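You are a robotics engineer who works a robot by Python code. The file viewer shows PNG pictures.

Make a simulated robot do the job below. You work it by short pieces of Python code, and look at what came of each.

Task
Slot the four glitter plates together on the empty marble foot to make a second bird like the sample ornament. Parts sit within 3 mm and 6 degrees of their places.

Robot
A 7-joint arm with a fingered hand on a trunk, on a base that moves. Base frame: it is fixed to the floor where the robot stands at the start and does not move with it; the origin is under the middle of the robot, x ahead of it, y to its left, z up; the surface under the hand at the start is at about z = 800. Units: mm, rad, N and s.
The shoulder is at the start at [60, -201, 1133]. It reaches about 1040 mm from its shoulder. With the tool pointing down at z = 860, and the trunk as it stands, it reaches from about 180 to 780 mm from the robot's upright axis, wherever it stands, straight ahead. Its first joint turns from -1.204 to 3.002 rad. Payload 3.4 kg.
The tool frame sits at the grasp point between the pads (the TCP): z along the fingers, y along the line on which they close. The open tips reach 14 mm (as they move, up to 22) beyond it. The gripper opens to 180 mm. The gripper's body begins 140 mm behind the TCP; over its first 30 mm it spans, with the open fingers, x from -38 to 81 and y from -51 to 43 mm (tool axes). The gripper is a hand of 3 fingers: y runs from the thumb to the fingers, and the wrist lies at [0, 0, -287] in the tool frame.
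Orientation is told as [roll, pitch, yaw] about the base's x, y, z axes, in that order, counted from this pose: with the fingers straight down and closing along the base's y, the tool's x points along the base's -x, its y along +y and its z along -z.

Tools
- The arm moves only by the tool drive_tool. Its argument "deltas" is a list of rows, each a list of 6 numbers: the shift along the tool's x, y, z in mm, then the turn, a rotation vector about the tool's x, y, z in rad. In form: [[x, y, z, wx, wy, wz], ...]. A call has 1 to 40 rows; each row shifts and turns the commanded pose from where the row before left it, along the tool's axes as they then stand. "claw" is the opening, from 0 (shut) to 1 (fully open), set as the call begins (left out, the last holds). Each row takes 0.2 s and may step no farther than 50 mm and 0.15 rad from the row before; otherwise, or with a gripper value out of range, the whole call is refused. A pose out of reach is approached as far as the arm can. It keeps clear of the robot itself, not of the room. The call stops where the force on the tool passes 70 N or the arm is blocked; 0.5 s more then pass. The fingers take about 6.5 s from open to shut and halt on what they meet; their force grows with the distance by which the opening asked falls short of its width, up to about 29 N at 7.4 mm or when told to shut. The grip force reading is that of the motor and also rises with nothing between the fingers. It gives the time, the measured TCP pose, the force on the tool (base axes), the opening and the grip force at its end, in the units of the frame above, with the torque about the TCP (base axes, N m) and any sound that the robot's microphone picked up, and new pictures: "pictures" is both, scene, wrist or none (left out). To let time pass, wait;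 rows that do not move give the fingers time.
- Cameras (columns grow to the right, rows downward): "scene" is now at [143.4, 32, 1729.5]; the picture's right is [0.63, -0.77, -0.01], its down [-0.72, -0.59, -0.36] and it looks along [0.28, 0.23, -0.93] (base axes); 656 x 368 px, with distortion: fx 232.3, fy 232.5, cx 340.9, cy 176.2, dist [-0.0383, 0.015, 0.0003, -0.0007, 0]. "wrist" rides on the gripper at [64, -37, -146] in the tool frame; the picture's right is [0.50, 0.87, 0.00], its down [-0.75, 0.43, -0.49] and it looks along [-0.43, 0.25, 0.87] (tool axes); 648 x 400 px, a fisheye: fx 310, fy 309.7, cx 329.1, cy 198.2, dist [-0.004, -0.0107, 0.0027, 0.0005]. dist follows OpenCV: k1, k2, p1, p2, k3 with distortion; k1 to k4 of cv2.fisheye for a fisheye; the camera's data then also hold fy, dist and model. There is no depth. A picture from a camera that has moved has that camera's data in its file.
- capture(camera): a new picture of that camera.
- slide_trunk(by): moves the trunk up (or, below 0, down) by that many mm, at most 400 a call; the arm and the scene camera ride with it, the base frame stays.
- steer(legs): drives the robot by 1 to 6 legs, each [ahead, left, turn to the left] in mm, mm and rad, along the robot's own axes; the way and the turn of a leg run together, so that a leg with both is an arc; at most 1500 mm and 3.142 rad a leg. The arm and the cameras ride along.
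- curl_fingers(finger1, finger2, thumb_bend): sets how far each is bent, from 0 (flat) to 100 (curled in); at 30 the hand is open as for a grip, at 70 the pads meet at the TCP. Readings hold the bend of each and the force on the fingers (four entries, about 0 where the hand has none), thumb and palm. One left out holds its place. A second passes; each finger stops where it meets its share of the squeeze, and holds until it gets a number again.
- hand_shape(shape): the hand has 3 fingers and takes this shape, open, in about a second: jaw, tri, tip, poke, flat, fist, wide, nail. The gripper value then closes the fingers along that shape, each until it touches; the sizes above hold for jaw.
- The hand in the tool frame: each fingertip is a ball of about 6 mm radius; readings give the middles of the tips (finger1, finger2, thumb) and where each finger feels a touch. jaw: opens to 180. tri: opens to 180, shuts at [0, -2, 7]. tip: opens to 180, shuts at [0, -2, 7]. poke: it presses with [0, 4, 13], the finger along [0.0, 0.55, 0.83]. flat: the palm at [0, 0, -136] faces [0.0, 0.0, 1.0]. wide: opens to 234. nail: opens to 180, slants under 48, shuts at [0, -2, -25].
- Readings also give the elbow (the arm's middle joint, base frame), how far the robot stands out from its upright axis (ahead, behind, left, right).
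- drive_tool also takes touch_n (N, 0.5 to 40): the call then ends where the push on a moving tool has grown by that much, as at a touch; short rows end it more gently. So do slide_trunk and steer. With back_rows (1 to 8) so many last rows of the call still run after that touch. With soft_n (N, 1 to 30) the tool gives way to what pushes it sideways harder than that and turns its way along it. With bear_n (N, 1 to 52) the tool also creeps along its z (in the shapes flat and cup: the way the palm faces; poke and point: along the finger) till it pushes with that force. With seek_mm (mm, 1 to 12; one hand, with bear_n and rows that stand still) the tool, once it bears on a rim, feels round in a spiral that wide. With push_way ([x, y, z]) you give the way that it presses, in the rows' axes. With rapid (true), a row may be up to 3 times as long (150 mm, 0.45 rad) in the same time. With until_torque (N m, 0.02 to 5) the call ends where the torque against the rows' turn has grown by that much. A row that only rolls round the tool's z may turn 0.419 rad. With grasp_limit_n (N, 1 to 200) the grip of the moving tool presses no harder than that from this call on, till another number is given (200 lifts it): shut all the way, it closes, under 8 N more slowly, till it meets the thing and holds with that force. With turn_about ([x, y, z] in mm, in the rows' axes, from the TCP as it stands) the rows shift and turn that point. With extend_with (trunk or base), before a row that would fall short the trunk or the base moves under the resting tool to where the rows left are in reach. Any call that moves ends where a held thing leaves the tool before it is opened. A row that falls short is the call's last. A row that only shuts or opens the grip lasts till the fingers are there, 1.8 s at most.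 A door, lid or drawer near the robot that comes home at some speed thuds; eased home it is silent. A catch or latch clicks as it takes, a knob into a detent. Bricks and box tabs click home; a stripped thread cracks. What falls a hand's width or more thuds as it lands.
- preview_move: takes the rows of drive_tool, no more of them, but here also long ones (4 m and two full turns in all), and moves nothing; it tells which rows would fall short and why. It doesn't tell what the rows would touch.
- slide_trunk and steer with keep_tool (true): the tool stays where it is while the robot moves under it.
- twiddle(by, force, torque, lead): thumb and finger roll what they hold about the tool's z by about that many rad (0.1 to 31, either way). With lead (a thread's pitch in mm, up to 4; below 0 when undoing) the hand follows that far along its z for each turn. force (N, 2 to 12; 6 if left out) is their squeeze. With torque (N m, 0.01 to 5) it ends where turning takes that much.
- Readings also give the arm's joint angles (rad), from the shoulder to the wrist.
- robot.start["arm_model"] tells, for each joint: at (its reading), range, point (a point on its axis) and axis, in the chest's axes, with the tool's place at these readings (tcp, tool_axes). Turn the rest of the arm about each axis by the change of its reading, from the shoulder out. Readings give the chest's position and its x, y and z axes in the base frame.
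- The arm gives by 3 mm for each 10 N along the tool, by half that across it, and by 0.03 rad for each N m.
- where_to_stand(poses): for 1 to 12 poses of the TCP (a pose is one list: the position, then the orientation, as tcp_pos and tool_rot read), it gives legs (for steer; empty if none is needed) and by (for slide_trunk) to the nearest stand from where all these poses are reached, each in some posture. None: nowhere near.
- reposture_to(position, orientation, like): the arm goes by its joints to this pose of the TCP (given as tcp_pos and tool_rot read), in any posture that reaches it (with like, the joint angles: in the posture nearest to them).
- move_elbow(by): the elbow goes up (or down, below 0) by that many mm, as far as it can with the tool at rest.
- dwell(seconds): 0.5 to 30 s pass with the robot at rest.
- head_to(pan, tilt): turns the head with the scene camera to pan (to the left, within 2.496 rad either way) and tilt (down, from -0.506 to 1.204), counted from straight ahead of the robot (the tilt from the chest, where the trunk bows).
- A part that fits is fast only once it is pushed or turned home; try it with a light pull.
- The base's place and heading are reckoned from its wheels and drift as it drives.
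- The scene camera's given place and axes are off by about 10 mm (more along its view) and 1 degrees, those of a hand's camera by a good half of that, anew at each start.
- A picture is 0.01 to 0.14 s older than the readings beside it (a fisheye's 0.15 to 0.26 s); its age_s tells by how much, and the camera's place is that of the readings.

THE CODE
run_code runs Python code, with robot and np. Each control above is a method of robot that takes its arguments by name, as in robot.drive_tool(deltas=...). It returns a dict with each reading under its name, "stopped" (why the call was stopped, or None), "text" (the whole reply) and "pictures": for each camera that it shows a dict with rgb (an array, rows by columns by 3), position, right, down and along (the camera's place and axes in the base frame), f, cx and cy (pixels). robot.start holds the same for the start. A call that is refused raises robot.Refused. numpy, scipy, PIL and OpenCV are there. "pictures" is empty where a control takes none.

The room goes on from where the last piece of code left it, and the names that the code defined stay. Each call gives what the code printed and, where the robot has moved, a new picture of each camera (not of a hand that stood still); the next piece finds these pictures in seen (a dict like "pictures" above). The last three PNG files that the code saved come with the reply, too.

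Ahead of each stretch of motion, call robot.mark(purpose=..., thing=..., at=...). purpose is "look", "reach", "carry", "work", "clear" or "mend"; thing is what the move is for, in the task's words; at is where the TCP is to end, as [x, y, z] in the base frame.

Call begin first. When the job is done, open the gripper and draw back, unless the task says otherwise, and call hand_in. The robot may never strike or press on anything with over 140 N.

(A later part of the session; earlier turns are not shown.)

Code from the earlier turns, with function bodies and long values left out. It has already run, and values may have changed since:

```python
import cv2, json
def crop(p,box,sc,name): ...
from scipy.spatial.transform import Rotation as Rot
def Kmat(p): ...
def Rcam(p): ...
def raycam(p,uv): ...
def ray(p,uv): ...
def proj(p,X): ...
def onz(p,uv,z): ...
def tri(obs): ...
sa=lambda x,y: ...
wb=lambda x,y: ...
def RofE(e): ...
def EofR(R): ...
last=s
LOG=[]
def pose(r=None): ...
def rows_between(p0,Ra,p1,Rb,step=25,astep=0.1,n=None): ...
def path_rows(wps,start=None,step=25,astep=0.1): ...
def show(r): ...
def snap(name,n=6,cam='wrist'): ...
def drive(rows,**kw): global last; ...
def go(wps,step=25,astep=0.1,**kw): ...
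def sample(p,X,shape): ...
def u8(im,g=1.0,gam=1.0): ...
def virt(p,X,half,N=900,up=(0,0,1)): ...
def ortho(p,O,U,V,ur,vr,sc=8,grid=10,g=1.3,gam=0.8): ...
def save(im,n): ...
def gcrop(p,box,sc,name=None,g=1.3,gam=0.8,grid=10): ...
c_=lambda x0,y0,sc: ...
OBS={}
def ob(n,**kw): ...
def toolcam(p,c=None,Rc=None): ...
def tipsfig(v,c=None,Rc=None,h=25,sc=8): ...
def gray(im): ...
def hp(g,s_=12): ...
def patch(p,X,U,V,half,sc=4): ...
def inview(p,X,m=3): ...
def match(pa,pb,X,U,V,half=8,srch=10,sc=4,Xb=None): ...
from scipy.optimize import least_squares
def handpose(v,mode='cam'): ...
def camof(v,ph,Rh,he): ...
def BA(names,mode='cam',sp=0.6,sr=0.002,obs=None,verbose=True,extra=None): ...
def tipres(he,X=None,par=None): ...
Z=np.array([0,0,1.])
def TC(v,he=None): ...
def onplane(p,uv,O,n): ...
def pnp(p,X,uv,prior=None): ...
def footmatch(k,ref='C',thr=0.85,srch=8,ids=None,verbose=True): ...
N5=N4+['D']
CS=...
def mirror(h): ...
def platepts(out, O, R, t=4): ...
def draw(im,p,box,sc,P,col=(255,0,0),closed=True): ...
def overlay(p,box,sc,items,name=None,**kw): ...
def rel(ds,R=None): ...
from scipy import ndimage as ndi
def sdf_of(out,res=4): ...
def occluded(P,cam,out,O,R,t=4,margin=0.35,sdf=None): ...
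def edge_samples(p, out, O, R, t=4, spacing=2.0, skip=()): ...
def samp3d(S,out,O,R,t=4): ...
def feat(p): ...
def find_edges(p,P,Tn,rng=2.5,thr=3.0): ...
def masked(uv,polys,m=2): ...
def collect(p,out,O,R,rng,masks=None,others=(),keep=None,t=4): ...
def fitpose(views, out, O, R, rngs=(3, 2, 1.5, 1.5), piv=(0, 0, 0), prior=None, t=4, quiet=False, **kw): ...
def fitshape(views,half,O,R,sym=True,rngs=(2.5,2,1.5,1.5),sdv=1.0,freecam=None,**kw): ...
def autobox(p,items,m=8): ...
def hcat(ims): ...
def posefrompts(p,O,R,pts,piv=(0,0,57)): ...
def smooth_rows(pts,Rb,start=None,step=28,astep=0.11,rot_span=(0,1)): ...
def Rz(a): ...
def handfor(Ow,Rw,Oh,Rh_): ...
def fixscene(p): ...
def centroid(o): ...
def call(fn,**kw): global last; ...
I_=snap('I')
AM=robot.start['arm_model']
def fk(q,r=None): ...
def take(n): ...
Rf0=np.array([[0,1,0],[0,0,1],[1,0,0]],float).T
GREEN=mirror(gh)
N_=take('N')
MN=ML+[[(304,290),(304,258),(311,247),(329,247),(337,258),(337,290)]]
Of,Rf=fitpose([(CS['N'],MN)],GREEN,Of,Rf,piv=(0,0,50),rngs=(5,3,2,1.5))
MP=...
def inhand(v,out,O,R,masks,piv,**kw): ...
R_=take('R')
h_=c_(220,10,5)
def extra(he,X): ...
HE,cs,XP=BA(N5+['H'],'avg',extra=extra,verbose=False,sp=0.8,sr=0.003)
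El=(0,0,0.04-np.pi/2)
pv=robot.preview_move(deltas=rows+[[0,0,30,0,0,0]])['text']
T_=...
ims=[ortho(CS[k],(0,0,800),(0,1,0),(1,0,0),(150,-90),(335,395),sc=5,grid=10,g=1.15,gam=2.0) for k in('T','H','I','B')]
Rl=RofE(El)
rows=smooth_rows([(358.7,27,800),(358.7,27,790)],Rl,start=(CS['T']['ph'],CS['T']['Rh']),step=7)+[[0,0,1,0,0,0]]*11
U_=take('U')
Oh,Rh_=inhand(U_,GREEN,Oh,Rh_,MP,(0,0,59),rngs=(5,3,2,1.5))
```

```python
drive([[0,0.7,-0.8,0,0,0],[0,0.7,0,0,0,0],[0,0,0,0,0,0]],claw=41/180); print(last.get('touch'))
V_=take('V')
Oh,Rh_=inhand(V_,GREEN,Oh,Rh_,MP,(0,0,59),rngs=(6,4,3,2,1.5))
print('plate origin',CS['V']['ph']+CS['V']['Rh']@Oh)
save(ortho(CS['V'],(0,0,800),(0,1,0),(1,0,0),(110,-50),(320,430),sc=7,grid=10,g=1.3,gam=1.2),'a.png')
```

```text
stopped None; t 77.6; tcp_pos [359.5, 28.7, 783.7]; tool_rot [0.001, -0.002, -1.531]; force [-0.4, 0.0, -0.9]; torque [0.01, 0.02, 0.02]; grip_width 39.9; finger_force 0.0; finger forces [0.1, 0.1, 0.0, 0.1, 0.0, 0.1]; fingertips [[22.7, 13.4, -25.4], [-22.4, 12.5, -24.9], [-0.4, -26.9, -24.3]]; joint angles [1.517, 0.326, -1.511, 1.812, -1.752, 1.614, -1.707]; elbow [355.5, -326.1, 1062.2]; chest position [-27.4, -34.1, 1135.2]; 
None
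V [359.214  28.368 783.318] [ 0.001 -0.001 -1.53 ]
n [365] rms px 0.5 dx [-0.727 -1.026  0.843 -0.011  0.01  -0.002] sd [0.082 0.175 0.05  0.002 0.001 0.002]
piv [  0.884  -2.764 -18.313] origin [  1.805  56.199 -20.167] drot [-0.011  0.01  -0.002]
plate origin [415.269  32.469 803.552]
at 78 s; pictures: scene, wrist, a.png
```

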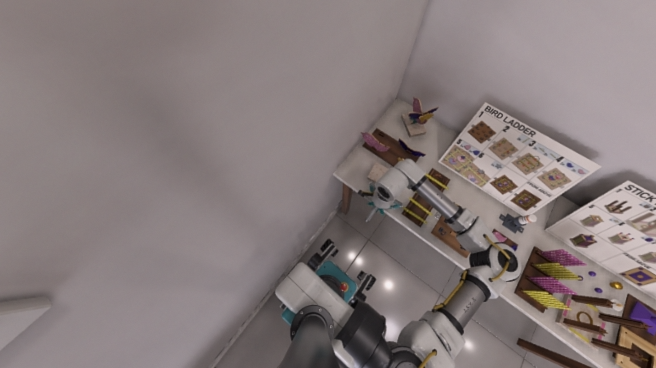

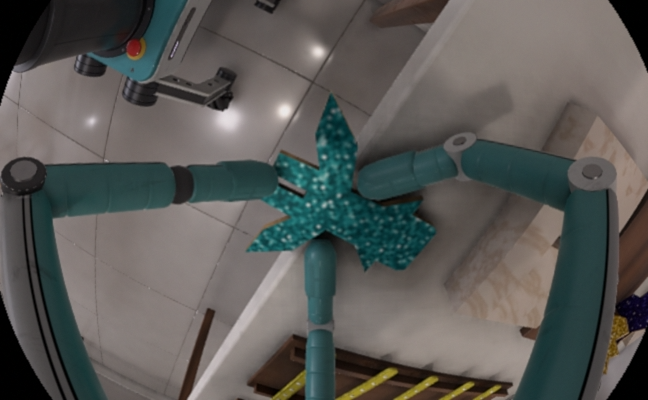

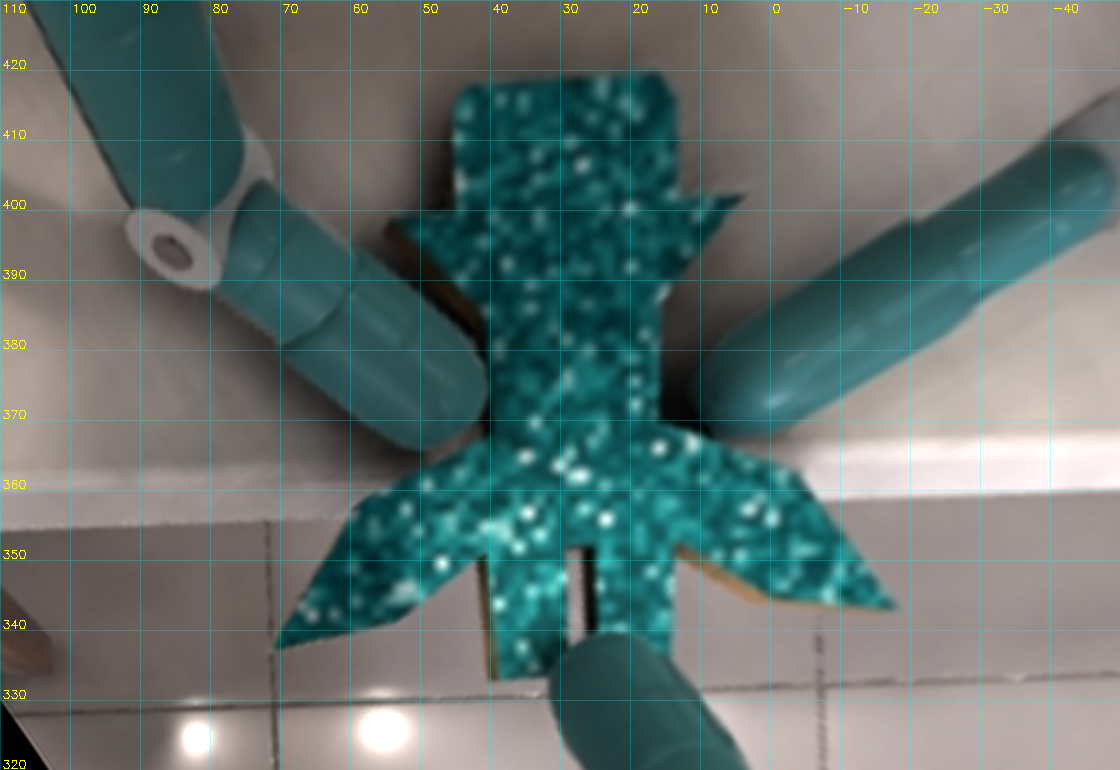

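```python
def texalign(pa,Oa,Ra,pb,Ob,Rb,out,ma,mb,piv,side=1,inset=1.5,res=0.5,sig=(3,1.5,.8),keep=None,quiet=False):
    sdf=sdf_of(out); lo=out.min(0);hi=out.max(0); U,Vv=np.meshgrid(np.arange(lo[0],hi[0],res),np.arange(lo[1],hi[1],res)); q=np.dstack([U,Vv])
    Lp=np.dstack([U,np.full_like(U,2.*side),Vv]); m=sdf(q)>inset
    if keep: m&=keep(Lp.reshape(-1,3)).reshape(U.shape)
    def mk_(p,O,R,ms):
        im=np.zeros((400,648),np.uint8)
        for pl in ms or []: cv2.fillPoly(im,[np.round(pl).astype(np.int32)],1)
        im=cv2.dilate(im,np.ones((7,7),np.uint8)); uv=proj(p,O+Lp.reshape(-1,3)@R.T)
        return ndi.map_coordinates(im,[uv[:,1],uv[:,0]],order=0,cval=1).reshape(U.shape)==0
    m&=mk_(pa,Oa,Ra,ma)&mk_(pb,Ob,Rb,mb); mf=m.astype(np.float32); piv=np.array(piv,float)
    def tex(p,O,R,s_):
        g=np.log(gray(sample(p,O+Lp@R.T,U.shape)).clip(1)+10); bl=lambda a,k:cv2.GaussianBlur(a*mf,(0,0),k)/np.maximum(cv2.GaussianBlur(mf,(0,0),k),1e-3)
        h=bl(g,s_)-bl(g,s_*2+4); h=h/np.sqrt(bl(h*h,14)+1e-6); return h[m]
    def mk(x):
        Rn=Rb@Rot.from_rotvec(x[3:]).as_matrix(); return Ob+Rb@piv+Rb@x[:3]-Rn@piv,Rn
    x=np.zeros(6); st=np.array([.1]*3+[.003]*3)
    for s_ in sig:
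        T=tex(pa,Oa,Ra,s_)
        for it in range(6):
            r=tex(pb,*mk(x),s_)-T; J=np.array([(tex(pb,*mk(x+e),s_)-tex(pb,*mk(x-e),s_))/2 for e in np.diag(st)]).T
            d=-np.linalg.lstsq(J,r,rcond=None)[0]; x=x+d*st
            if np.abs(d).max()<.05: break
    if not quiet: print('ncc',np.corrcoef(tex(pb,*mk(x),s_),T)[0,1].round(3),'dx',x)
    return mk(x)
CS['N']=camof(N_,*handpose(N_,'avg'),HE)
yf=np.arctan2(Rf[1,2],Rf[0,2]); RfN=Rz(yf)@Rf0
OfN,RfN=fitpose([(CS['N'],MN)],GREEN,Of+Rf@[0,0,50]-RfN@[0,0,50]-2*Z,RfN,piv=(0,0,50),prior=[5,5,5,1e-4,.1,1e-4]); print(OfN)
for k in('V','U'):
    Ov,Rv=texalign(CS['N'],OfN,RfN,CS[k],CS['V']['ph']+CS['V']['Rh']@Oh,CS['V']['Rh']@Rh_,GREEN,MN,MP,(0,0,50)); print(k,Ov,Ov+Rv@[0,0,50],Rv[2])
save(np.hstack([gcrop(v,(240,140,320,220),7) for v in (U_,V_)]),'a.png')
```

```text
n [426] rms px 0.44 dx [-0.162  0.296  0.034 -0.     0.005  0.   ] sd [0.062 0.122 0.058 0.    0.001 0.   ]
[ 295.078 -215.966    2.407]
ncc 0.993 dx [-0.276  0.464  0.102  0.021  0.009 -0.013]
V [415.066  33.179 805.033] [365.242  29.935 802.377] [ 0.001  0.999 -0.053]
ncc 0.99 dx [ 0.926  0.418 -0.05   0.029 -0.002 -0.01 ]
U [415.295  31.449 805.418] [365.462  28.743 802.352] [ 0.004  0.998 -0.061]
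at 78 s; pictures: a.png
```

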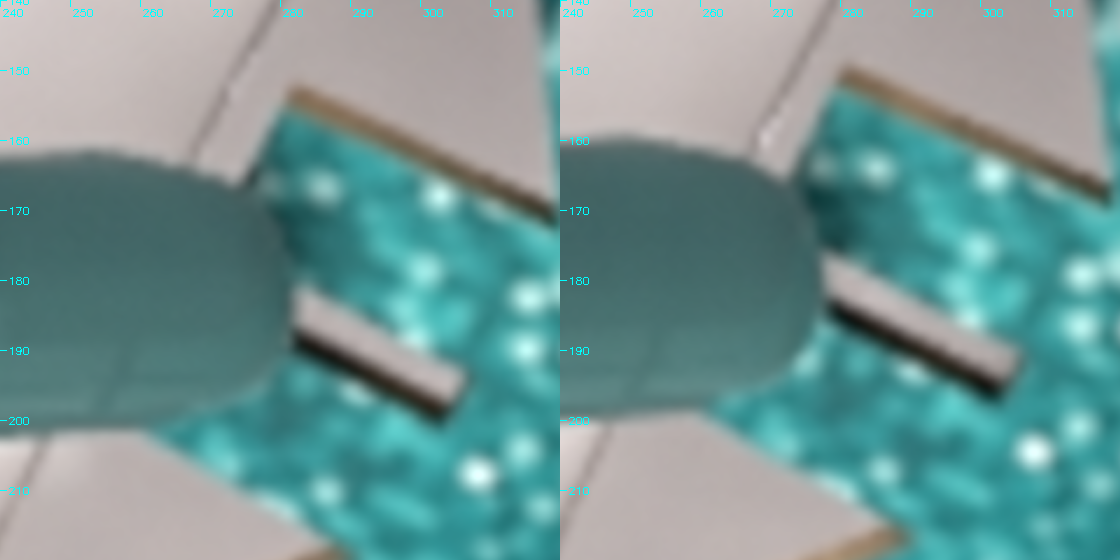

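```python
drive([[0,1.1,-0.4,0,0,0]]*3); print(last.get('touch'))
W_=take('W')
Ow,Rw=texalign(CS['N'],OfN,RfN,CS['W'],Ov+[2.5,0,-1],Rv,GREEN,MN,MP,(0,0,50),sig=(6,3,1.5,.8)); print(Ow,Ow+Rw@[0,0,50],Rw[2])
save(ortho(CS['W'],(0,0,800),(0,1,0),(1,0,0),(110,-50),(320,430),sc=7,grid=10,g=1.3,gam=1.2),'a.png')
```

```text
stopped None; t 78.5; tcp_pos [363.1, 28.9, 785.3]; tool_rot [0.001, -0.002, -1.533]; force [0.3, -0.1, -0.7]; torque [-0.01, 0.01, -0.04]; grip_width 40.8; finger_force 0.1; finger forces [0.1, 0.1, 0.1, 0.0, 0.1, 0.0]; fingertips [[22.7, 13.4, -25.4], [-22.4, 12.5, -24.9], [-0.4, -26.9, -24.3]]; joint angles [1.518, 0.326, -1.51, 1.801, -1.749, 1.614, -1.717]; elbow [356.6, -326.2, 1065.6]; chest position [-27.3, -34.1, 1135.2]; 
None
W [363.372  27.65  785.143] [ 0.001 -0.001 -1.532]
ncc 0.991 dx [-0.175  1.605  0.031 -0.044  0.013 -0.003]
[417.704  32.253 803.827] [367.823  28.917 802.952] [ 0.002  1.    -0.017]
at 79 s; pictures: scene, wrist, a.png
```

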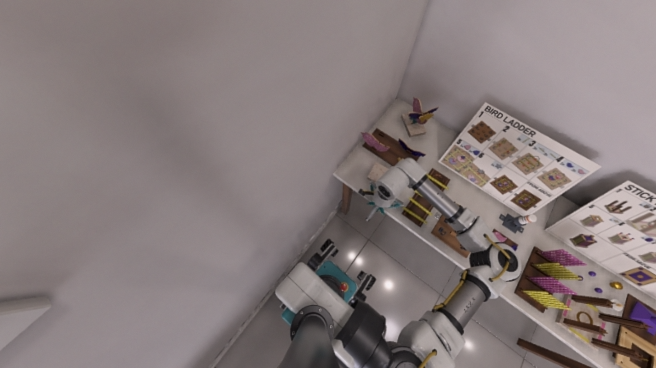

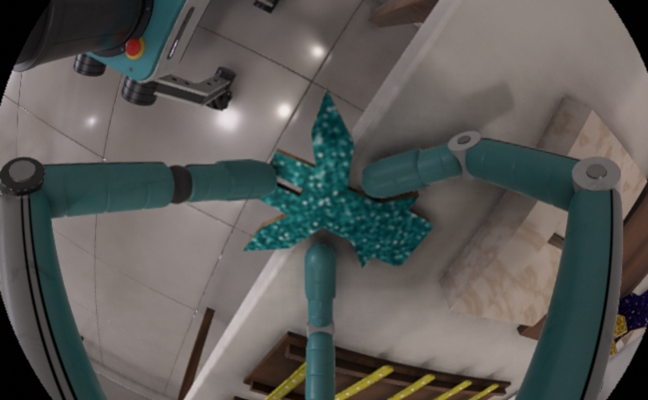

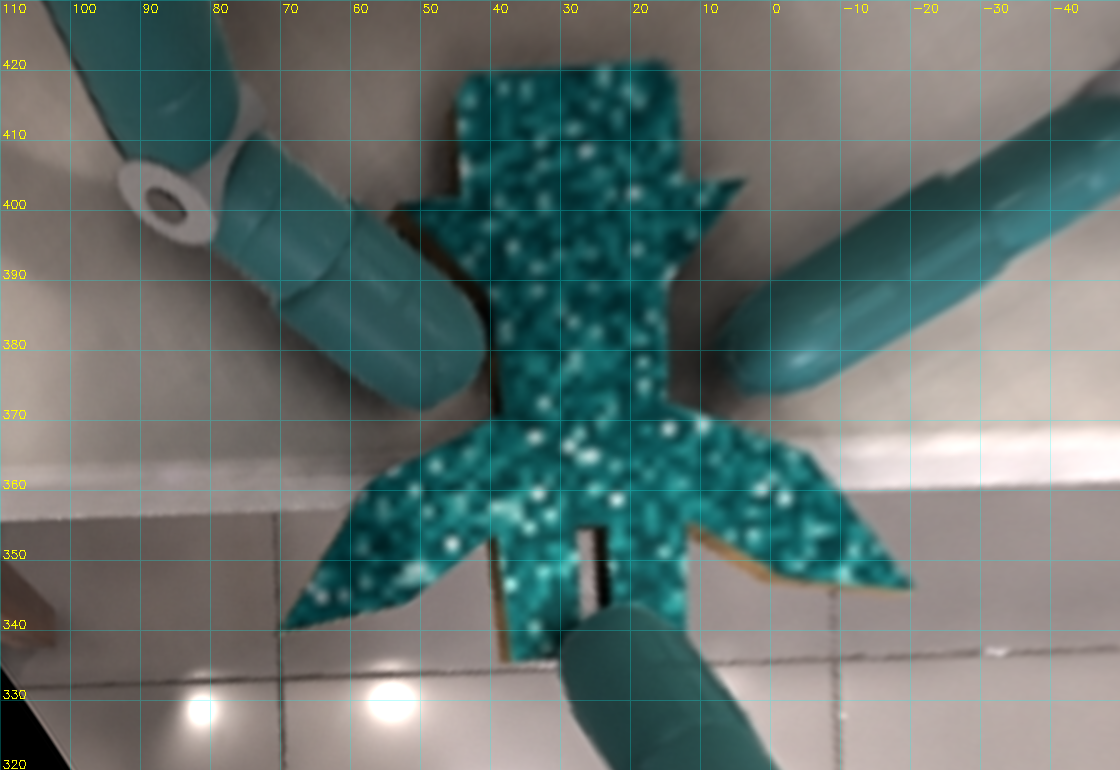

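```python
drive([[0,0,-0.3,0,0,0]]*3,claw=47/180)
X_=take('X')
Ow,Rw=texalign(CS['N'],OfN,RfN,CS['X'],Ow,Rw,GREEN,MN,MP,(0,0,50),sig=(6,3,1.5,.8)); print(Ow,Ow+Rw@[0,0,50],Rw[2])
if abs(Rw[2,2])<0.012 and Ow[0]>415:
    drive([[0,0,-z,0,0,0] for z in (3,6,10,14,16,12,5)])
    Y_=take('Y')
    Ow,Rw=texalign(CS['N'],OfN,RfN,CS['Y'],Ow,Rw,GREEN,MN,MN,(0,0,50),sig=(6,3,1.5,1.2)); print(Ow,Ow+Rw@[0,0,50],Rw[2])
    save(ortho(CS['Y'],(0,0,800),(0,1,0),(1,0,0),(110,-50),(320,430),sc=7,grid=10,g=1.3,gam=1.2),'a.png')
```

```text
stopped None; t 79.5; tcp_pos [363.1, 28.9, 785.3]; tool_rot [0.001, -0.002, -1.531]; force [-0.3, 0.1, 0.0]; torque [0.01, -0.04, -0.02]; grip_width 48.5; finger_force 0.1; finger forces [0.0, 0.0, 0.1, 0.0, 0.0, 0.0]; fingertips [[25.4, 15.2, -25.8], [-25.7, 14.7, -25.3], [0.0, -30.1, -24.1]]; joint angles [1.518, 0.326, -1.51, 1.801, -1.749, 1.614, -1.717]; elbow [356.6, -326.2, 1065.6]; chest position [-27.3, -34.1, 1135.2]; 
X [363.361  27.656 785.101] [ 0.001 -0.001 -1.531]
ncc 0.996 dx [-0.076 -0.061 -0.093 -0.019  0.001 -0.002]
[417.796  32.404 802.806] [367.912  28.998 802.892] [-0.     1.     0.002]
stopped None; t 81.5; tcp_pos [364.4, 30.5, 850.9]; tool_rot [0.001, -0.002, -1.531]; force [-0.5, 0.2, -0.3]; torque [-0.02, 0.01, 0.0]; grip_width 48.5; finger_force 0.1; finger forces [0.0, 0.0, 0.1, 0.0, 0.1, 0.1]; fingertips [[25.4, 15.2, -25.8], [-25.7, 14.7, -25.3], [0.0, -30.1, -24.1]]; joint angles [1.606, 0.316, -1.438, 1.808, -1.646, 1.695, -1.702]; elbow [359.6, -322.3, 1098.9]; chest position [-27.3, -34.1, 1135.2]; 
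Y [364.251  29.377 850.753] [ 0.001 -0.001 -1.531]
ncc 0.992 dx [-0.41  -0.071 -0.518 -0.003 -0.001 -0.001]
[418.287  32.812 802.602] [368.401  29.443 802.82 ] [-0.002  1.     0.004]
at 82 s; pictures: scene, wrist, a.png
```

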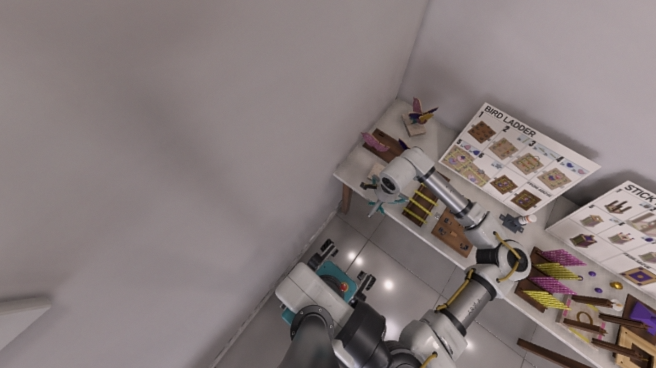

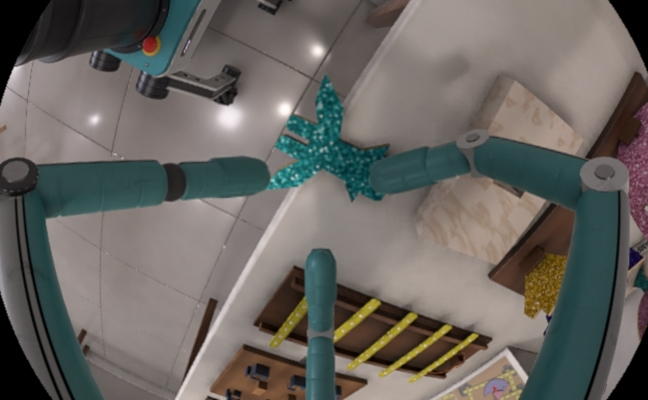

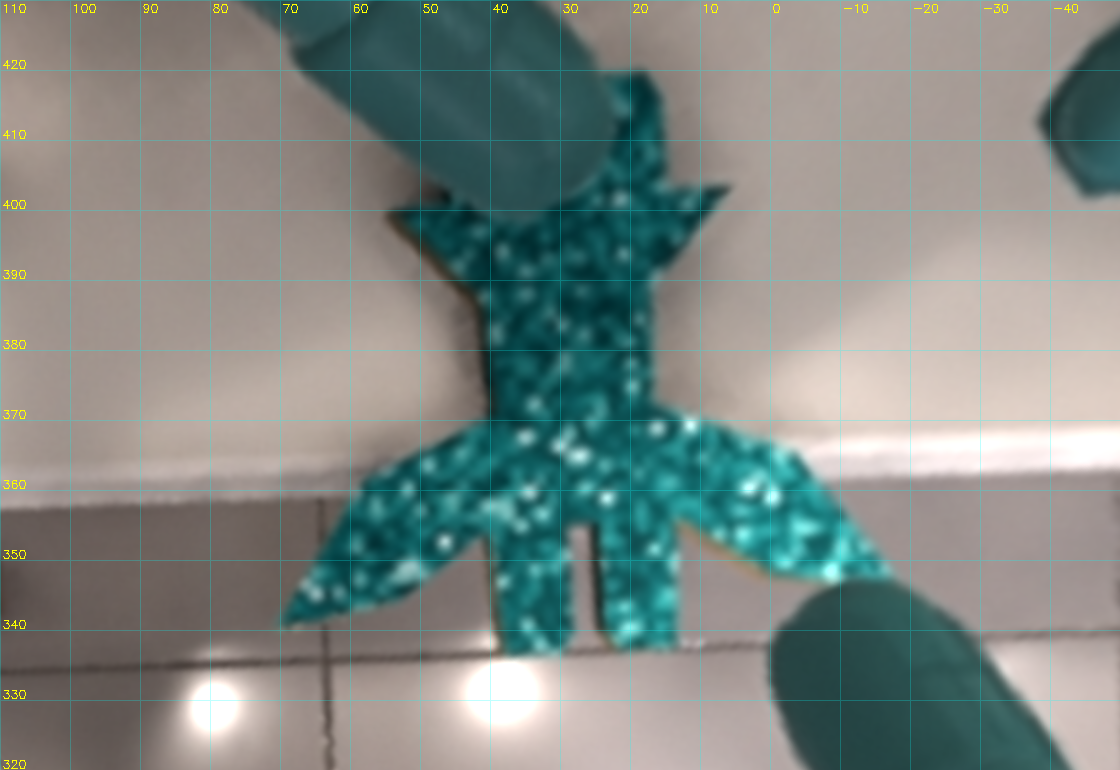

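```python
robot.mark(purpose='mend',thing='green glitter plate (stem), new grip from the side',at=[349,29,803])
call('steer',legs=[[-130,-30,0]]); print(last['robot x, y, heading'],last['stands out'])
call('hand_shape',shape='jaw')
Z1=take('Z1')
yp=np.arctan2(-Rw[1,2],-Rw[0,2]); zt=np.array([np.cos(yp),np.sin(yp),0]); Rs=np.array([np.cross(Z,zt),Z,zt]).T
Ps=Ow+Rw@[0,0,63]-7*zt; print(Ps,EofR(Rs))
rows=smooth_rows([Ps-60*zt+[0,0,10],Ps-50*zt],Rs,step=25,astep=.13)
pv=robot.preview_move(deltas=rows+[[0,0,50,0,0,0]])['text']; print(len(rows),pv)
if pv.startswith('every row'):
    drive(rows,claw=0.2,grasp_limit_n=6); Z2=take('Z2'); print(last['bend']); gcrop(Z2,(180,60,480,280),4,'a.png')
print([(l['grip_width'],l['bend'],l['fingertips'][2]) for l in LOG[:5]])
```

```text
stopped None; t 83.2; tcp_pos [235.4, -0.8, 850.1]; tool_rot [-0.001, -0.001, -1.53]; force [-0.6, -0.7, -0.1]; torque [0.0, 0.0, 0.0]; grip_width 48.5; finger_force 0.0; finger forces [0.0, 0.0, 0.0, 0.0, 0.0, 0.0]; fingertips [[25.4, 15.2, -25.8], [-25.7, 14.7, -25.3], [0.0, -30.1, -24.1]]; joint angles [1.606, 0.316, -1.438, 1.803, -1.642, 1.695, -1.705]; elbow [232.8, -355.1, 1098.7]; chest position [-156.2, -63.7, 1135.2]; 
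[-202.9, -58.8, -0.002] [545.0, 281.0, 256.0, 355.0]
stopped None; t 84.1; tcp_pos [235.3, -1.1, 850.2]; tool_rot [-0.001, -0.001, -1.53]; force [0.3, 0.0, 0.5]; torque [-0.03, 0.01, 0.01]; grip_width 179.4; finger_force 0.0; finger forces [0.0, 0.1, 0.0, 0.0, 0.1, 0.1]; fingertips [[82.5, 48.2, 7.8], [-83.2, 48.0, 8.5], [0.3, -93.9, 8.0]]; joint angles [1.604, 0.316, -1.438, 1.805, -1.642, 1.695, -1.705]; elbow [232.8, -355.1, 1098.7]; chest position [-156.2, -63.8, 1135.2]; 
Z1 [234.955  -1.575 850.298] [-0.002 -0.001 -1.531]
[348.447  28.095 802.877] [ 1.571  0.    -1.503]
19 would fall short: row 16, 17 (row 16: joint 2, 6 at its end (1 is at the shoulder); short by 2.0 mm and 0.087 rad; another posture of the arm reaches the last pose; with extend_with the robot looks for a place from which the rows are in reach)
fingertips at the last pose, as now bent (base frame): [[352.0, 112.0, 851.0], [362.0, -54.0, 851.0], [357.0, 28.0, 709.0]]
[(180.0, [30.0, 30.0, 30.0], [-0.1, -95.7, 6.7]), (117.9, [44.0, 44.0, 44.0], [-0.3, -65.1, 7.5]), (53.8, [58.0, 58.0, 58.0], [0.5, -32.6, 7.6]), (35.4, [62.0, 62.0, 62.0], [0.1, -24.3, 8.3]), (35.4, [62.0, 62.0, 62.0], [0.1, -24.3, 8.3])]
at 84 s; pictures: scene, wrist
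```

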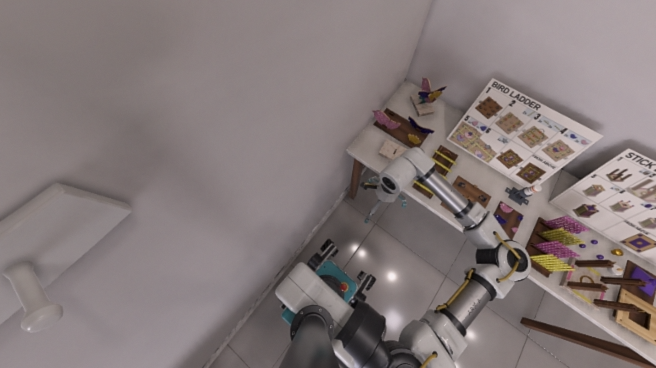

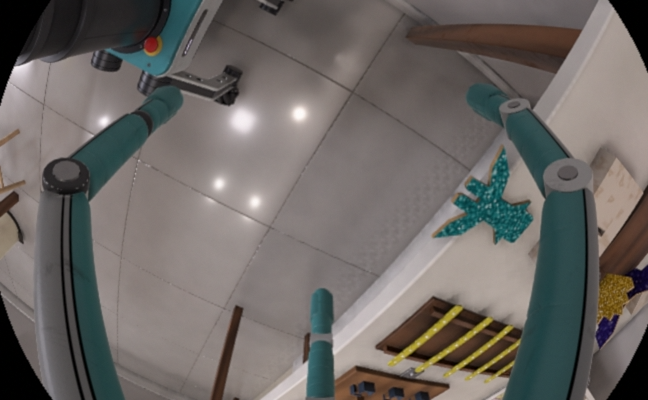

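```python
Ow1,Rw1=texalign(CS['N'],OfN,RfN,CS['Z1'],Ow,Rw,GREEN,MN,[[(533,190),(560,190),(560,260),(535,260)]],(0,0,50),sig=(8,5,3,2)); print(Ow1,Rw1[2])
yt=yp+0.21; zt=np.array([np.cos(yt),np.sin(yt),0]); Rs=np.array([np.cross(Z,zt),Z,zt]).T
Ps=Ow1+Rw1@[0,0,63]-7*zt; print(Ps,EofR(Rs))
rows=smooth_rows([Ps-65*zt+[0,0,10],Ps-50*zt],Rs,step=25,astep=.1)
pv=robot.preview_move(deltas=rows+[[0,0,50,0,0,0]])['text']; print(len(rows),pv)
if pv.startswith('every row'):
    drive(rows,claw=0.25,grasp_limit_n=200); Z2=take('Z2'); print(last['bend']); gcrop(Z2,(180,60,480,280),4,'a.png')
```

```text
ncc 0.98 dx [-0.923 -0.068  2.797  0.002  0.001 -0.001]
[415.43   33.602 802.653] [-0.003  1.     0.002]
[345.846  27.367 802.795] [ 1.571  0.    -1.293]
24 every row is in reach
fingertips at the last pose, as now bent (base frame): [[331.0, 110.0, 851.0], [377.0, -50.0, 851.0], [354.0, 30.0, 709.0]]
stopped None; t 89.5; tcp_pos [299.3, 15.3, 806.3]; tool_rot [1.436, 0.013, -1.309]; force [-0.2, -0.8, 0.0]; torque [0.05, 0.01, 0.05]; grip_width 45.1; finger_force 0.2; finger forces [0.1, 0.0, 0.1, 0.0, 0.0, 0.1]; fingertips [[25.0, 14.2, 7.2], [-24.2, 14.2, 6.7], [-0.1, -29.4, 7.4]]; joint angles [1.848, -0.415, -2.529, 2.178, -2.843, 2.018, -0.391]; elbow [203.4, -90.9, 1154.2]; chest position [-156.5, -62.4, 1134.4]; 
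Z2 [299.006  14.088 805.874] [ 1.437  0.013 -1.31 ]
[60.0, 60.0, 60.0]
at 89 s; pictures: scene, wrist, a.png
```

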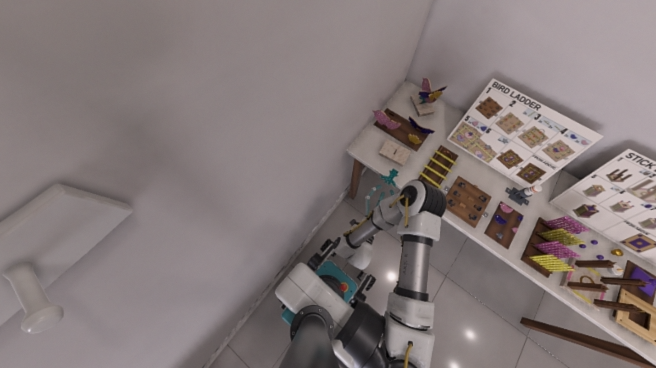

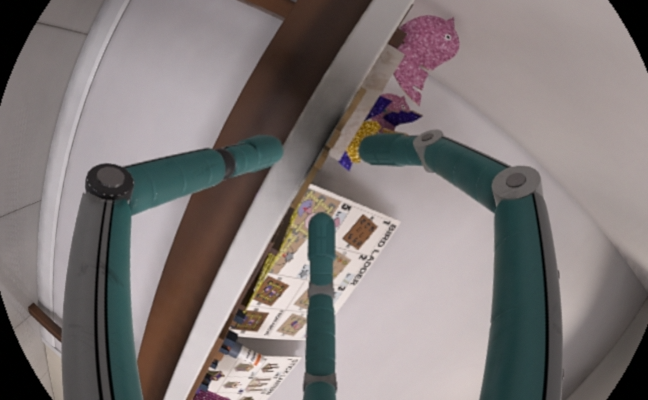

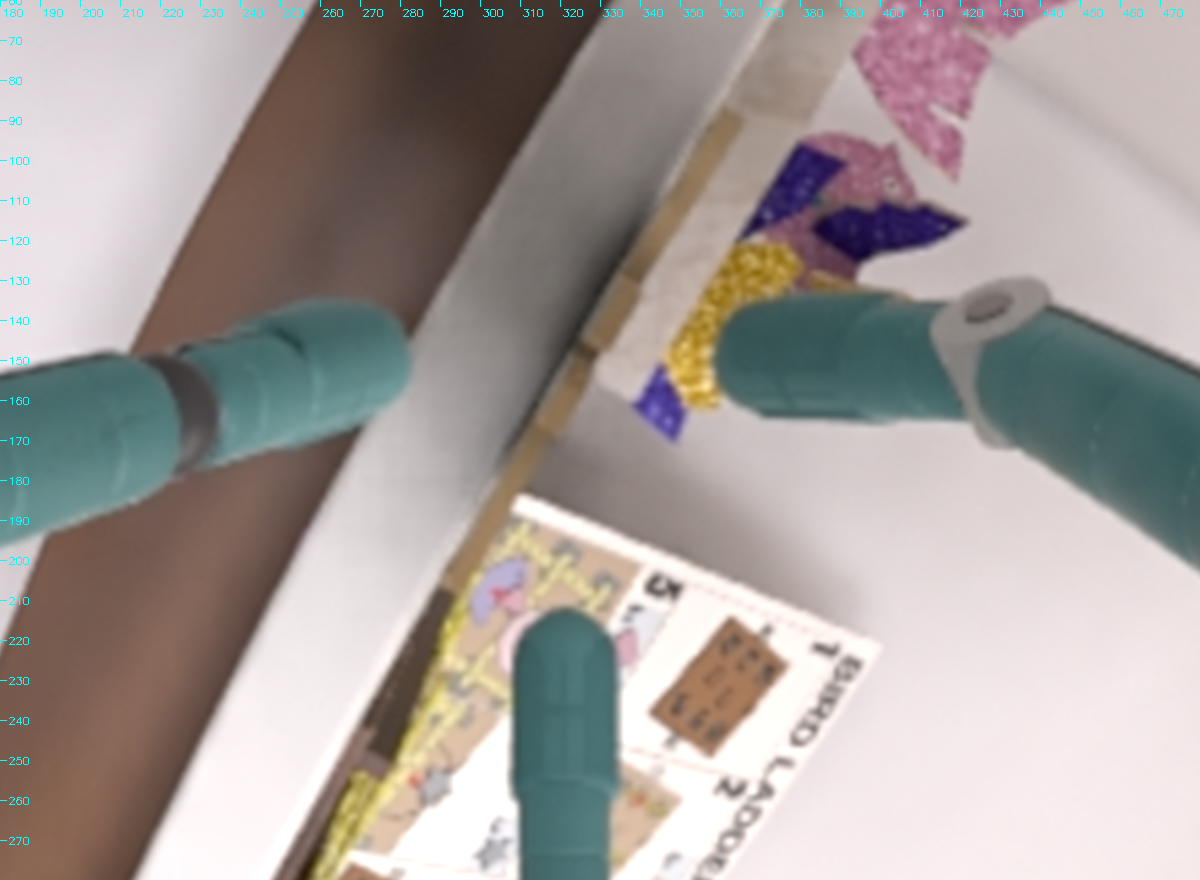

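```python
print(last['text'])
LIM=np.array(AM['range'])
def ik_swivel(P,R,psi,q0):
    _,_,pts,_=fk(q0); sh=pts[1]; w=P-287*R[:,2]; a=(w-sh)/np.linalg.norm(w-sh); e1=Z-a*(a@Z); e1/=np.linalg.norm(e1); e2=np.cross(a,e1)
    def f(q):
        p,Rq,pts,_=fk(q); e=pts[3]-sh; ang=np.arctan2(e@e2,e@e1)
        return np.r_[(p-P)/100,Rot.from_matrix(R.T@Rq).as_rotvec(),(ang-psi+np.pi)%(2*np.pi)-np.pi]
    so=least_squares(f,q0); return so.x,fk(so.x)[2][3],so.cost
for P in (Ps-50*zt,Ps):
    q=np.array(last['joint angles'])
    for psi in np.arange(0,3.3,.3):
        q,e,c=ik_swivel(P,Rs,psi,q); print(round(psi,1),q.round(2),e.round(),round(float(np.minimum(q-LIM[:,0],LIM[:,1]-q).min()),2))
```

```text
t: 89.5
tcp_pos: [299.3, 15.3, 806.3]
tool_rot: [1.436, 0.013, -1.309]
force: [-0.2, -0.8, 0.0]
torque: [0.05, 0.01, 0.05]
grip_width: 45.1
finger_force: 0.2
shape: jaw
bend: [60.0, 60.0, 60.0]
finger forces: [0.1, 0.0, 0.1, 0.0, 0.0, 0.1]
fingertips: [[25.0, 14.2, 7.2], [-24.2, 14.2, 6.7], [-0.1, -29.4, 7.4]]
joint angles: [1.848, -0.415, -2.529, 2.178, -2.843, 2.018, -0.391]
elbow: [203.4, -90.9, 1154.2]
joints allow a turn about the tool's z of: [3.316, -2.618]
trunk travel left (down, up): [-241.0, 301.0]
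robot x, y, heading: [-202.8, -58.9, -0.002]
stands out: [525.0, 282.0, 256.0, 280.0]
chest position: [-156.5, -62.4, 1134.4]
chest axes: [[0.9904, -0.0013, -0.1381], [0.0015, 1.0, 0.001], [0.1381, -0.0011, 0.9904]]
head pan, tilt: [0.686, 1.201]
0.0 [ 1.85 -0.85 -2.87  2.03 -2.5   1.96  0.08] [ 107.   37. 1137.] -0.45
0.3 [ 1.79 -0.6  -2.72  2.07 -2.76  2.1  -0.19] [ 170.  -31. 1130.] -0.2
0.6 [ 1.71 -0.36 -2.59  2.13 -3.06  2.17 -0.5 ] [ 214. -109. 1107.] -0.2
0.9 [ 1.61 -0.12 -2.46  2.19 -3.36  2.15 -0.82] [ 234. -192. 1070.] -0.5
1.2 [ 1.47  0.09 -2.32  2.23 -3.63  2.06 -1.11] [ 228. -272. 1022.] -0.76
1.5 [ 1.3   0.28 -2.16  2.26 -3.83  1.91 -1.34] [ 197. -341.  967.] -0.97
1.8 [ 1.08  0.43 -1.95  2.28 -3.98  1.71 -1.52] [ 144. -394.  911.] -1.12
2.1 [ 0.81  0.52 -1.68  2.3  -4.09  1.49 -1.67] [  73. -425.  858.] -1.22
2.4 [ 0.51  0.54 -1.39  2.3  -4.15  1.24 -1.81] [  -9. -431.  814.] -1.29
2.7 [ 0.22  0.48 -1.1   2.3  -4.18  0.99 -1.95] [ -96. -413.  782.] -1.32
3.0 [-0.02  0.36 -0.84  2.3  -4.16  0.73 -2.12] [-178. -372.  766.] -1.3
0.0 [ 1.89 -0.76 -2.84  1.95 -2.62  1.87 -0.02] [ 134.   12. 1151.] -0.35
0.3 [ 1.83 -0.51 -2.69  2.   -2.86  1.98 -0.28] [ 189.  -59. 1144.] -0.13
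0.6 [ 1.74 -0.28 -2.55  2.05 -3.12  2.02 -0.57] [ 225. -137. 1119.] -0.26
0.9 [ 1.63 -0.05 -2.41  2.1  -3.38  1.99 -0.86] [ 239. -217. 1079.] -0.52
1.2 [ 1.48  0.15 -2.25  2.14 -3.61  1.9  -1.11] [ 229. -291. 1028.] -0.74
1.5 [ 1.29  0.31 -2.06  2.17 -3.79  1.75 -1.33] [ 196. -352.  970.] -0.92
1.8 [ 1.06  0.44 -1.82  2.19 -3.92  1.57 -1.52] [ 143. -395.  910.] -1.06
2.1 [ 0.79  0.5  -1.55  2.2  -4.02  1.36 -1.69] [  74. -415.  853.] -1.15
2.4 [ 0.51  0.48 -1.26  2.21 -4.07  1.13 -1.85] [  -3. -411.  806.] -1.21
2.7 [ 0.25  0.4  -0.98  2.21 -4.09  0.89 -2.02] [ -83. -384.  773.] -1.23
3.0 [ 0.03  0.25 -0.74  2.2  -4.03  0.64 -2.23] [-158. -336.  755.] -1.17
at 89 s; pictures: none, as the robot has not moved
```

```python
def Rside(yaw,tilt):
    z_=np.array([np.cos(yaw)*np.cos(tilt),np.sin(yaw)*np.cos(tilt),-np.sin(tilt)]); x_=np.array([-np.sin(yaw),np.cos(yaw),0]); return np.array([x_,np.cross(z_,x_),z_]).T
for dx in (0,100):
  for yw in (0.07,0.26):
    for tl in (0.08,0.14,0.2):
        best=None; q=np.array(last['joint angles'])
        for psi in np.arange(0.1,0.9,.1):
            q,e,c=ik_swivel(Ps+[dx,0,0],Rside(yw,tl),psi,q); m=float(np.minimum(q-LIM[:,0],LIM[:,1]-q).min())
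            if best is None or m>best[0]: best=(round(m,3),round(psi,1),q.round(2))
        print(dx,yw,tl,*best)
```

```text
0 0.07 0.08 0.008 0.7 [ 1.77 -0.35 -2.44  1.95 -2.8   2.   -0.54]
0 0.07 0.14 0.062 0.7 [ 1.81 -0.34 -2.41  1.98 -2.75  1.94 -0.54]
0 0.07 0.2 0.079 0.8 [ 1.8  -0.25 -2.33  2.02 -2.78  1.91 -0.63]
0 0.26 0.08 -0.035 0.4 [ 1.87 -0.43 -2.6   2.05 -2.86  1.92 -0.36]
0 0.26 0.14 -0.02 0.4 [ 1.91 -0.42 -2.57  2.08 -2.83  1.85 -0.37]
0 0.26 0.2 0.005 0.5 [ 1.92 -0.33 -2.5   2.12 -2.86  1.8  -0.46]
100 0.07 0.08 0.046 0.5 [ 1.85 -0.33 -2.52  1.77 -2.8   1.72 -0.52]
100 0.07 0.14 0.068 0.5 [ 1.89 -0.31 -2.5   1.79 -2.76  1.65 -0.53]
100 0.07 0.2 0.089 0.5 [ 1.94 -0.3  -2.48  1.81 -2.71  1.58 -0.54]
100 0.26 0.08 -0.09 0.3 [ 1.91 -0.34 -2.65  1.87 -2.95  1.65 -0.39]
100 0.26 0.14 -0.061 0.3 [ 1.96 -0.33 -2.63  1.9  -2.92  1.58 -0.4 ]
100 0.26 0.2 -0.039 0.3 [ 2.   -0.32 -2.6   1.92 -2.88  1.51 -0.4 ]
at 89 s; pictures: none, as the robot has not moved
```

```python
print(robot.preview_move(deltas=[[0,0,0,0,0,0]]))
p,R=pose(); print(p+np.array(last['fingertips'])@R.T); print(Ps-50*zt+np.array(last['fingertips'])@Rs.T)
for yw in (-0.12,-0.03):
    for P in (Ps,Ps-[35,0,0]):
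        best=None; q=np.array(last['joint angles'])
        for psi in np.arange(0.3,1.4,.1):
            q,e,c=ik_swivel(P,Rside(yw,0.12),psi,q); m=float(np.minimum(q-LIM[:,0],LIM[:,1]-q).min())
            if best is None or m>best[0]: best=(round(m,3),round(psi,1),q.round(2))
        print(yw,*best)
```

```text
{'stopped': None, 'text': 'every row is in reach\nfingertips at the last pose, as now bent (base frame): [[300.0, 40.0, 819.0], [313.0, -8.0, 818.0], [301.0, 15.0, 776.0]]', 'every row is in reach': '', 'fingertips at the last pose, as now bent (base frame)': [[300.0, 40.0, 819.0], [313.0, -8.0, 818.0], [301.0, 15.0, 776.0]], 'pictures': {}}
[[301.609  41.622 819.727]
 [313.863  -6.027 819.155]
 [302.491  16.457 776.173]]
[[297.836  39.689 816.995]
 [310.83   -7.767 816.995]
 [304.903  15.603 773.395]]
-0.12 -0.001 0.8 [ 1.76 -0.39 -2.35  1.82 -2.61  2.01 -0.56]
-0.12 -0.059 0.8 [ 1.76 -0.46 -2.37  1.86 -2.53  2.06 -0.48]
-0.03 0.004 0.8 [ 1.76 -0.34 -2.36  1.9  -2.72  2.   -0.59]
-0.03 -0.061 0.8 [ 1.76 -0.41 -2.38  1.94 -2.64  2.07 -0.51]
at 89 s; pictures: scene, wrist
```

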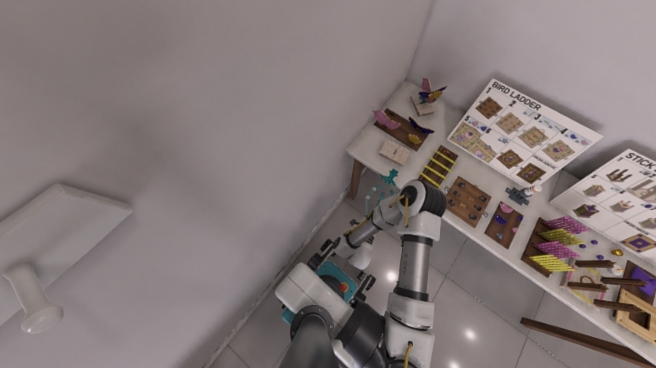

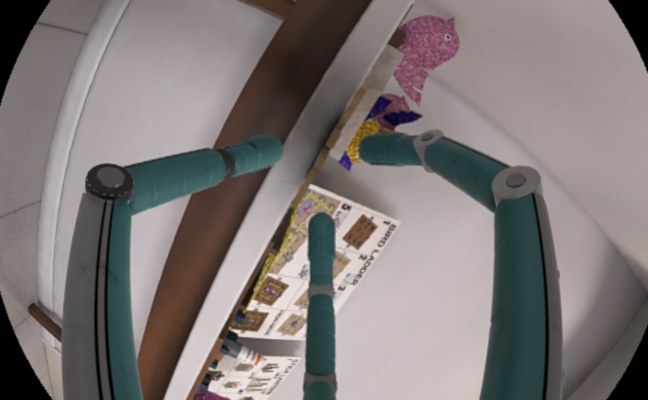

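```python
call('curl_fingers',finger1=65,finger2=65); print(last['text'])
Z3=take('Z3')
Oz,Rz_=fitpose([(CS['Z3'],None)],GREEN,Ow1,Rw1,piv=(0,0,63),prior=[3,3,3,1e-3,1e-2,1e-3],keep=lambda q:q[:,2]>62,rngs=(4,3,2,1.5)); print(Oz+Rz_@[0,0,63],Ow1+Rw1@[0,0,63])
overlay(CS['Z3'],(260,70,400,230),6,[(GREEN,Oz,Rz_)],'a.png')
```

```text
stopped None; t 90.5; tcp_pos [299.3, 15.2, 806.3]; tool_rot [1.436, 0.013, -1.309]; force [-0.6, -0.2, 0.6]; torque [-0.03, -0.01, -0.01]; grip_width 25.5; finger_force 0.0; finger forces [0.0, 0.0, 0.0, 0.0, 0.1, 0.0]; fingertips [[15.2, 9.0, 7.0], [-15.3, 7.5, 7.2], [-0.1, -29.4, 7.4]]; joint angles [1.848, -0.415, -2.529, 2.18, -2.843, 2.018, -0.391]; elbow [203.3, -94.2, 1155.1]; chest position [-156.5, -62.4, 1134.4]; 
t: 90.5
tcp_pos: [299.3, 15.2, 806.3]
tool_rot: [1.436, 0.013, -1.309]
force: [-0.6, -0.2, 0.6]
mean force: [0.04, -0.04, 0.01]
torque: [-0.03, -0.01, -0.01]
grip_width: 25.5
finger_force: 0.0
shape: fingers
bend: [65.0, 65.0, 60.0]
finger forces: [0.0, 0.0, 0.0, 0.0, 0.1, 0.0]
fingertips: [[15.2, 9.0, 7.0], [-15.3, 7.5, 7.2], [-0.1, -29.4, 7.4]]
joint angles: [1.848, -0.415, -2.529, 2.18, -2.843, 2.018, -0.391]
elbow: [203.3, -94.2, 1155.1]
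trunk travel left (down, up): [-241.0, 301.0]
robot x, y, heading: [-202.8, -58.9, -0.002]
stands out: [521.0, 282.0, 256.0, 280.0]
chest position: [-156.5, -62.4, 1134.4]
chest axes: [[0.9904, -0.0014, -0.1381], [0.0015, 1.0, 0.001], [0.1381, -0.0012, 0.9904]]
head pan, tilt: [0.686, 1.201]
Z3 [298.96   13.994 805.895] [ 1.437  0.013 -1.31 ]
n [148] rms px 0.52 dx [ 0.381 -0.793  0.845  0.    -0.     0.002] sd [0.14  0.042 0.519 0.001 0.008 0.001]
[351.76   28.848 802.003] [352.579  29.284 802.795]
at 90 s; pictures: scene, wrist, a.png
```

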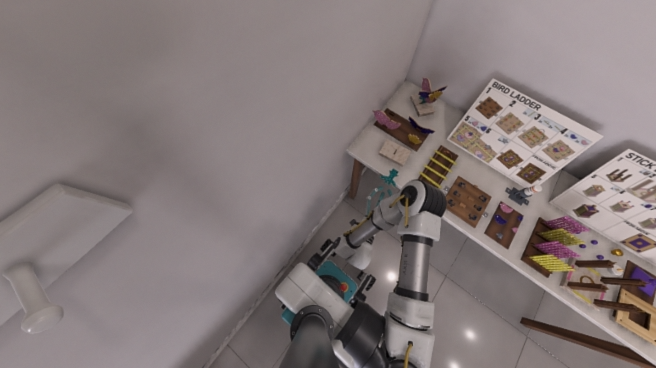

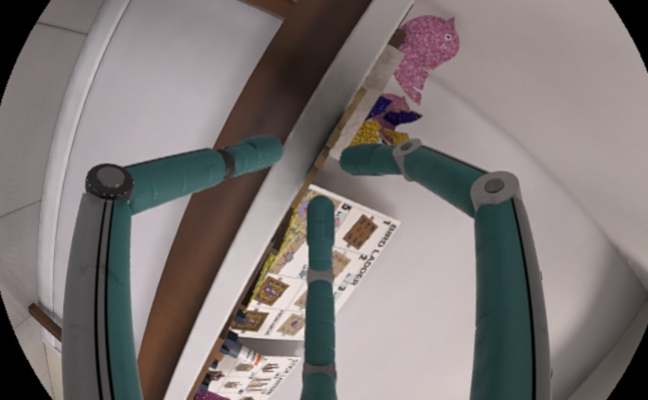

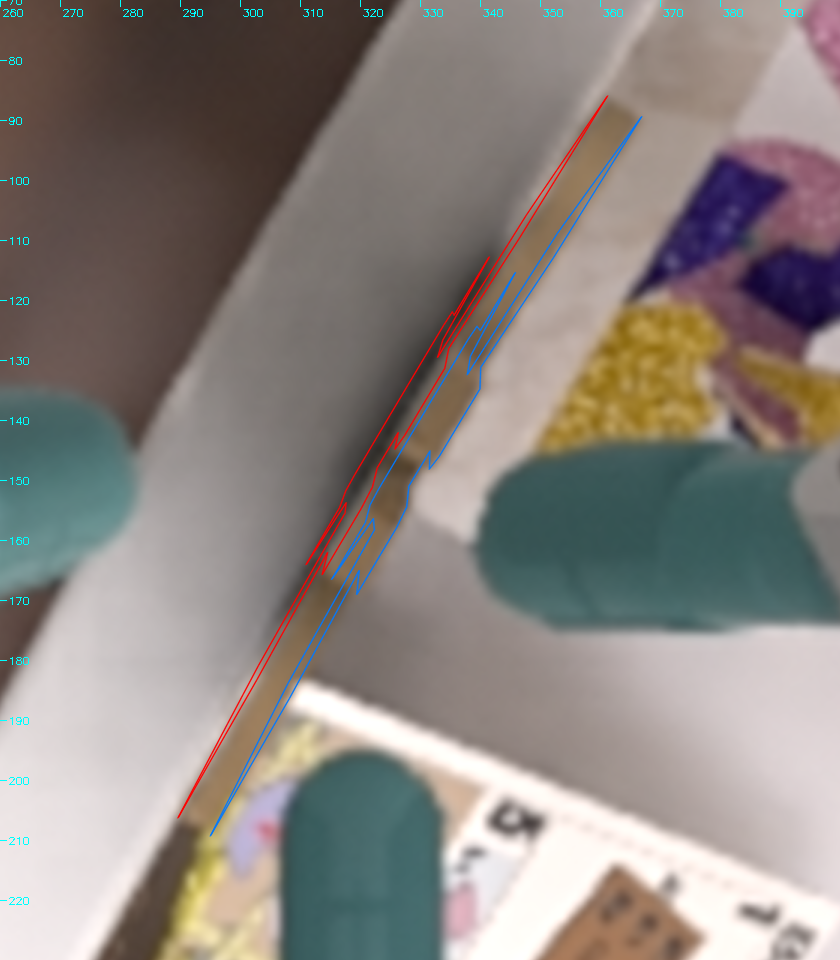

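```python
call('curl_fingers',finger1=63.5,finger2=63.5)
Rs=Rside(yp,0.15); Ps=np.array([353.2,29.1,809.3])-Rs@[0,3.8,7]; print(Ps)
rows=smooth_rows([Ps-20*Rs[:,2]-[0,0,2],Ps],Rs,start=(CS['Z3']['ph'],CS['Z3']['Rh']),step=7,astep=.04)
pv=robot.preview_move(deltas=rows)['text']; print(len(rows),pv)
if pv.startswith('every row'):
    drive(rows,touch_n=4,grasp_limit_n=8); Z4=take('Z4'); print(last['bend'],last['shape'])
    MF=[[(180,160),(250,134),(275,136),(283,150),(275,166),(180,195)],[(342,160),(350,141),(480,130),(480,200),(350,175)],[(306,290),(306,208),(314,198),(327,198),(335,208),(335,290)]]
    Oz,Rz_=fitpose([(CS['Z4'],MF)],GREEN,Oz,Rz_,piv=(0,0,63),prior=[3,3,3,1e-3,1e-2,1e-3],keep=lambda q:q[:,2]>56,rngs=(4,3,2,1.5)); print(Oz+Rz_@[0,0,63])
    print('tips in plate frame',(np.array(last['fingertips'])@CS['Z4']['Rh'].T+CS['Z4']['ph']-Oz)@Rz_)
    overlay(CS['Z4'],(250,80,400,270),6,[(GREEN,Oz,Rz_)],'a.png')
```

```text
stopped None; t 91.5; tcp_pos [299.2, 15.2, 806.3]; tool_rot [1.436, 0.013, -1.307]; force [0.1, -0.5, -0.2]; torque [-0.01, 0.0, 0.01]; grip_width 28.9; finger_force 0.0; finger forces [0.0, 0.1, 0.0, 0.0, 0.0, 0.1]; fingertips [[19.0, 11.0, 7.2], [-19.2, 10.4, 7.4], [-0.1, -29.4, 7.4]]; joint angles [1.848, -0.415, -2.529, 2.18, -2.843, 2.018, -0.391]; elbow [203.3, -94.2, 1155.1]; chest position [-156.5, -62.4, 1134.4]; 
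[345.728  28.595 806.589]
11 every row is in reach
fingertips at the last pose, as now bent (base frame): [[352.0, 48.0, 816.0], [355.0, 10.0, 816.0], [348.0, 29.0, 777.0]]
stopped None; t 94.3; tcp_pos [344.8, 29.2, 806.7]; tool_rot [1.425, 0.001, -1.5]; force [-0.1, -0.4, 0.0]; torque [-0.02, 0.0, 0.04]; grip_width 28.9; finger_force 0.1; finger forces [0.0, 0.1, 0.0, 0.0, 0.0, 0.0]; fingertips [[19.0, 11.0, 7.2], [-19.2, 10.4, 7.4], [-0.1, -29.4, 7.4]]; joint angles [1.819, -0.344, -2.393, 1.983, -2.74, 1.944, -0.552]; elbow [213.1, -113.7, 1153.3]; chest position [-157.2, -61.4, 1135.8]; 
Z4 [344.531  28.249 806.274] [ 1.425  0.001 -1.5  ]
[63.0, 63.0, 60.0] fingers
n [209] rms px 0.65 dx [-0.253  0.017 -0.853  0.     0.006 -0.005] sd [0.251 0.038 0.464 0.001 0.007 0.001]
[352.594  29.159 802.019]
tips in plate frame [[-18.742  13.986  62.331]
 [ 19.461  13.582  62.372]
 [  0.564 -25.912  68.023]]
at 94 s; pictures: scene, wrist, a.png
```

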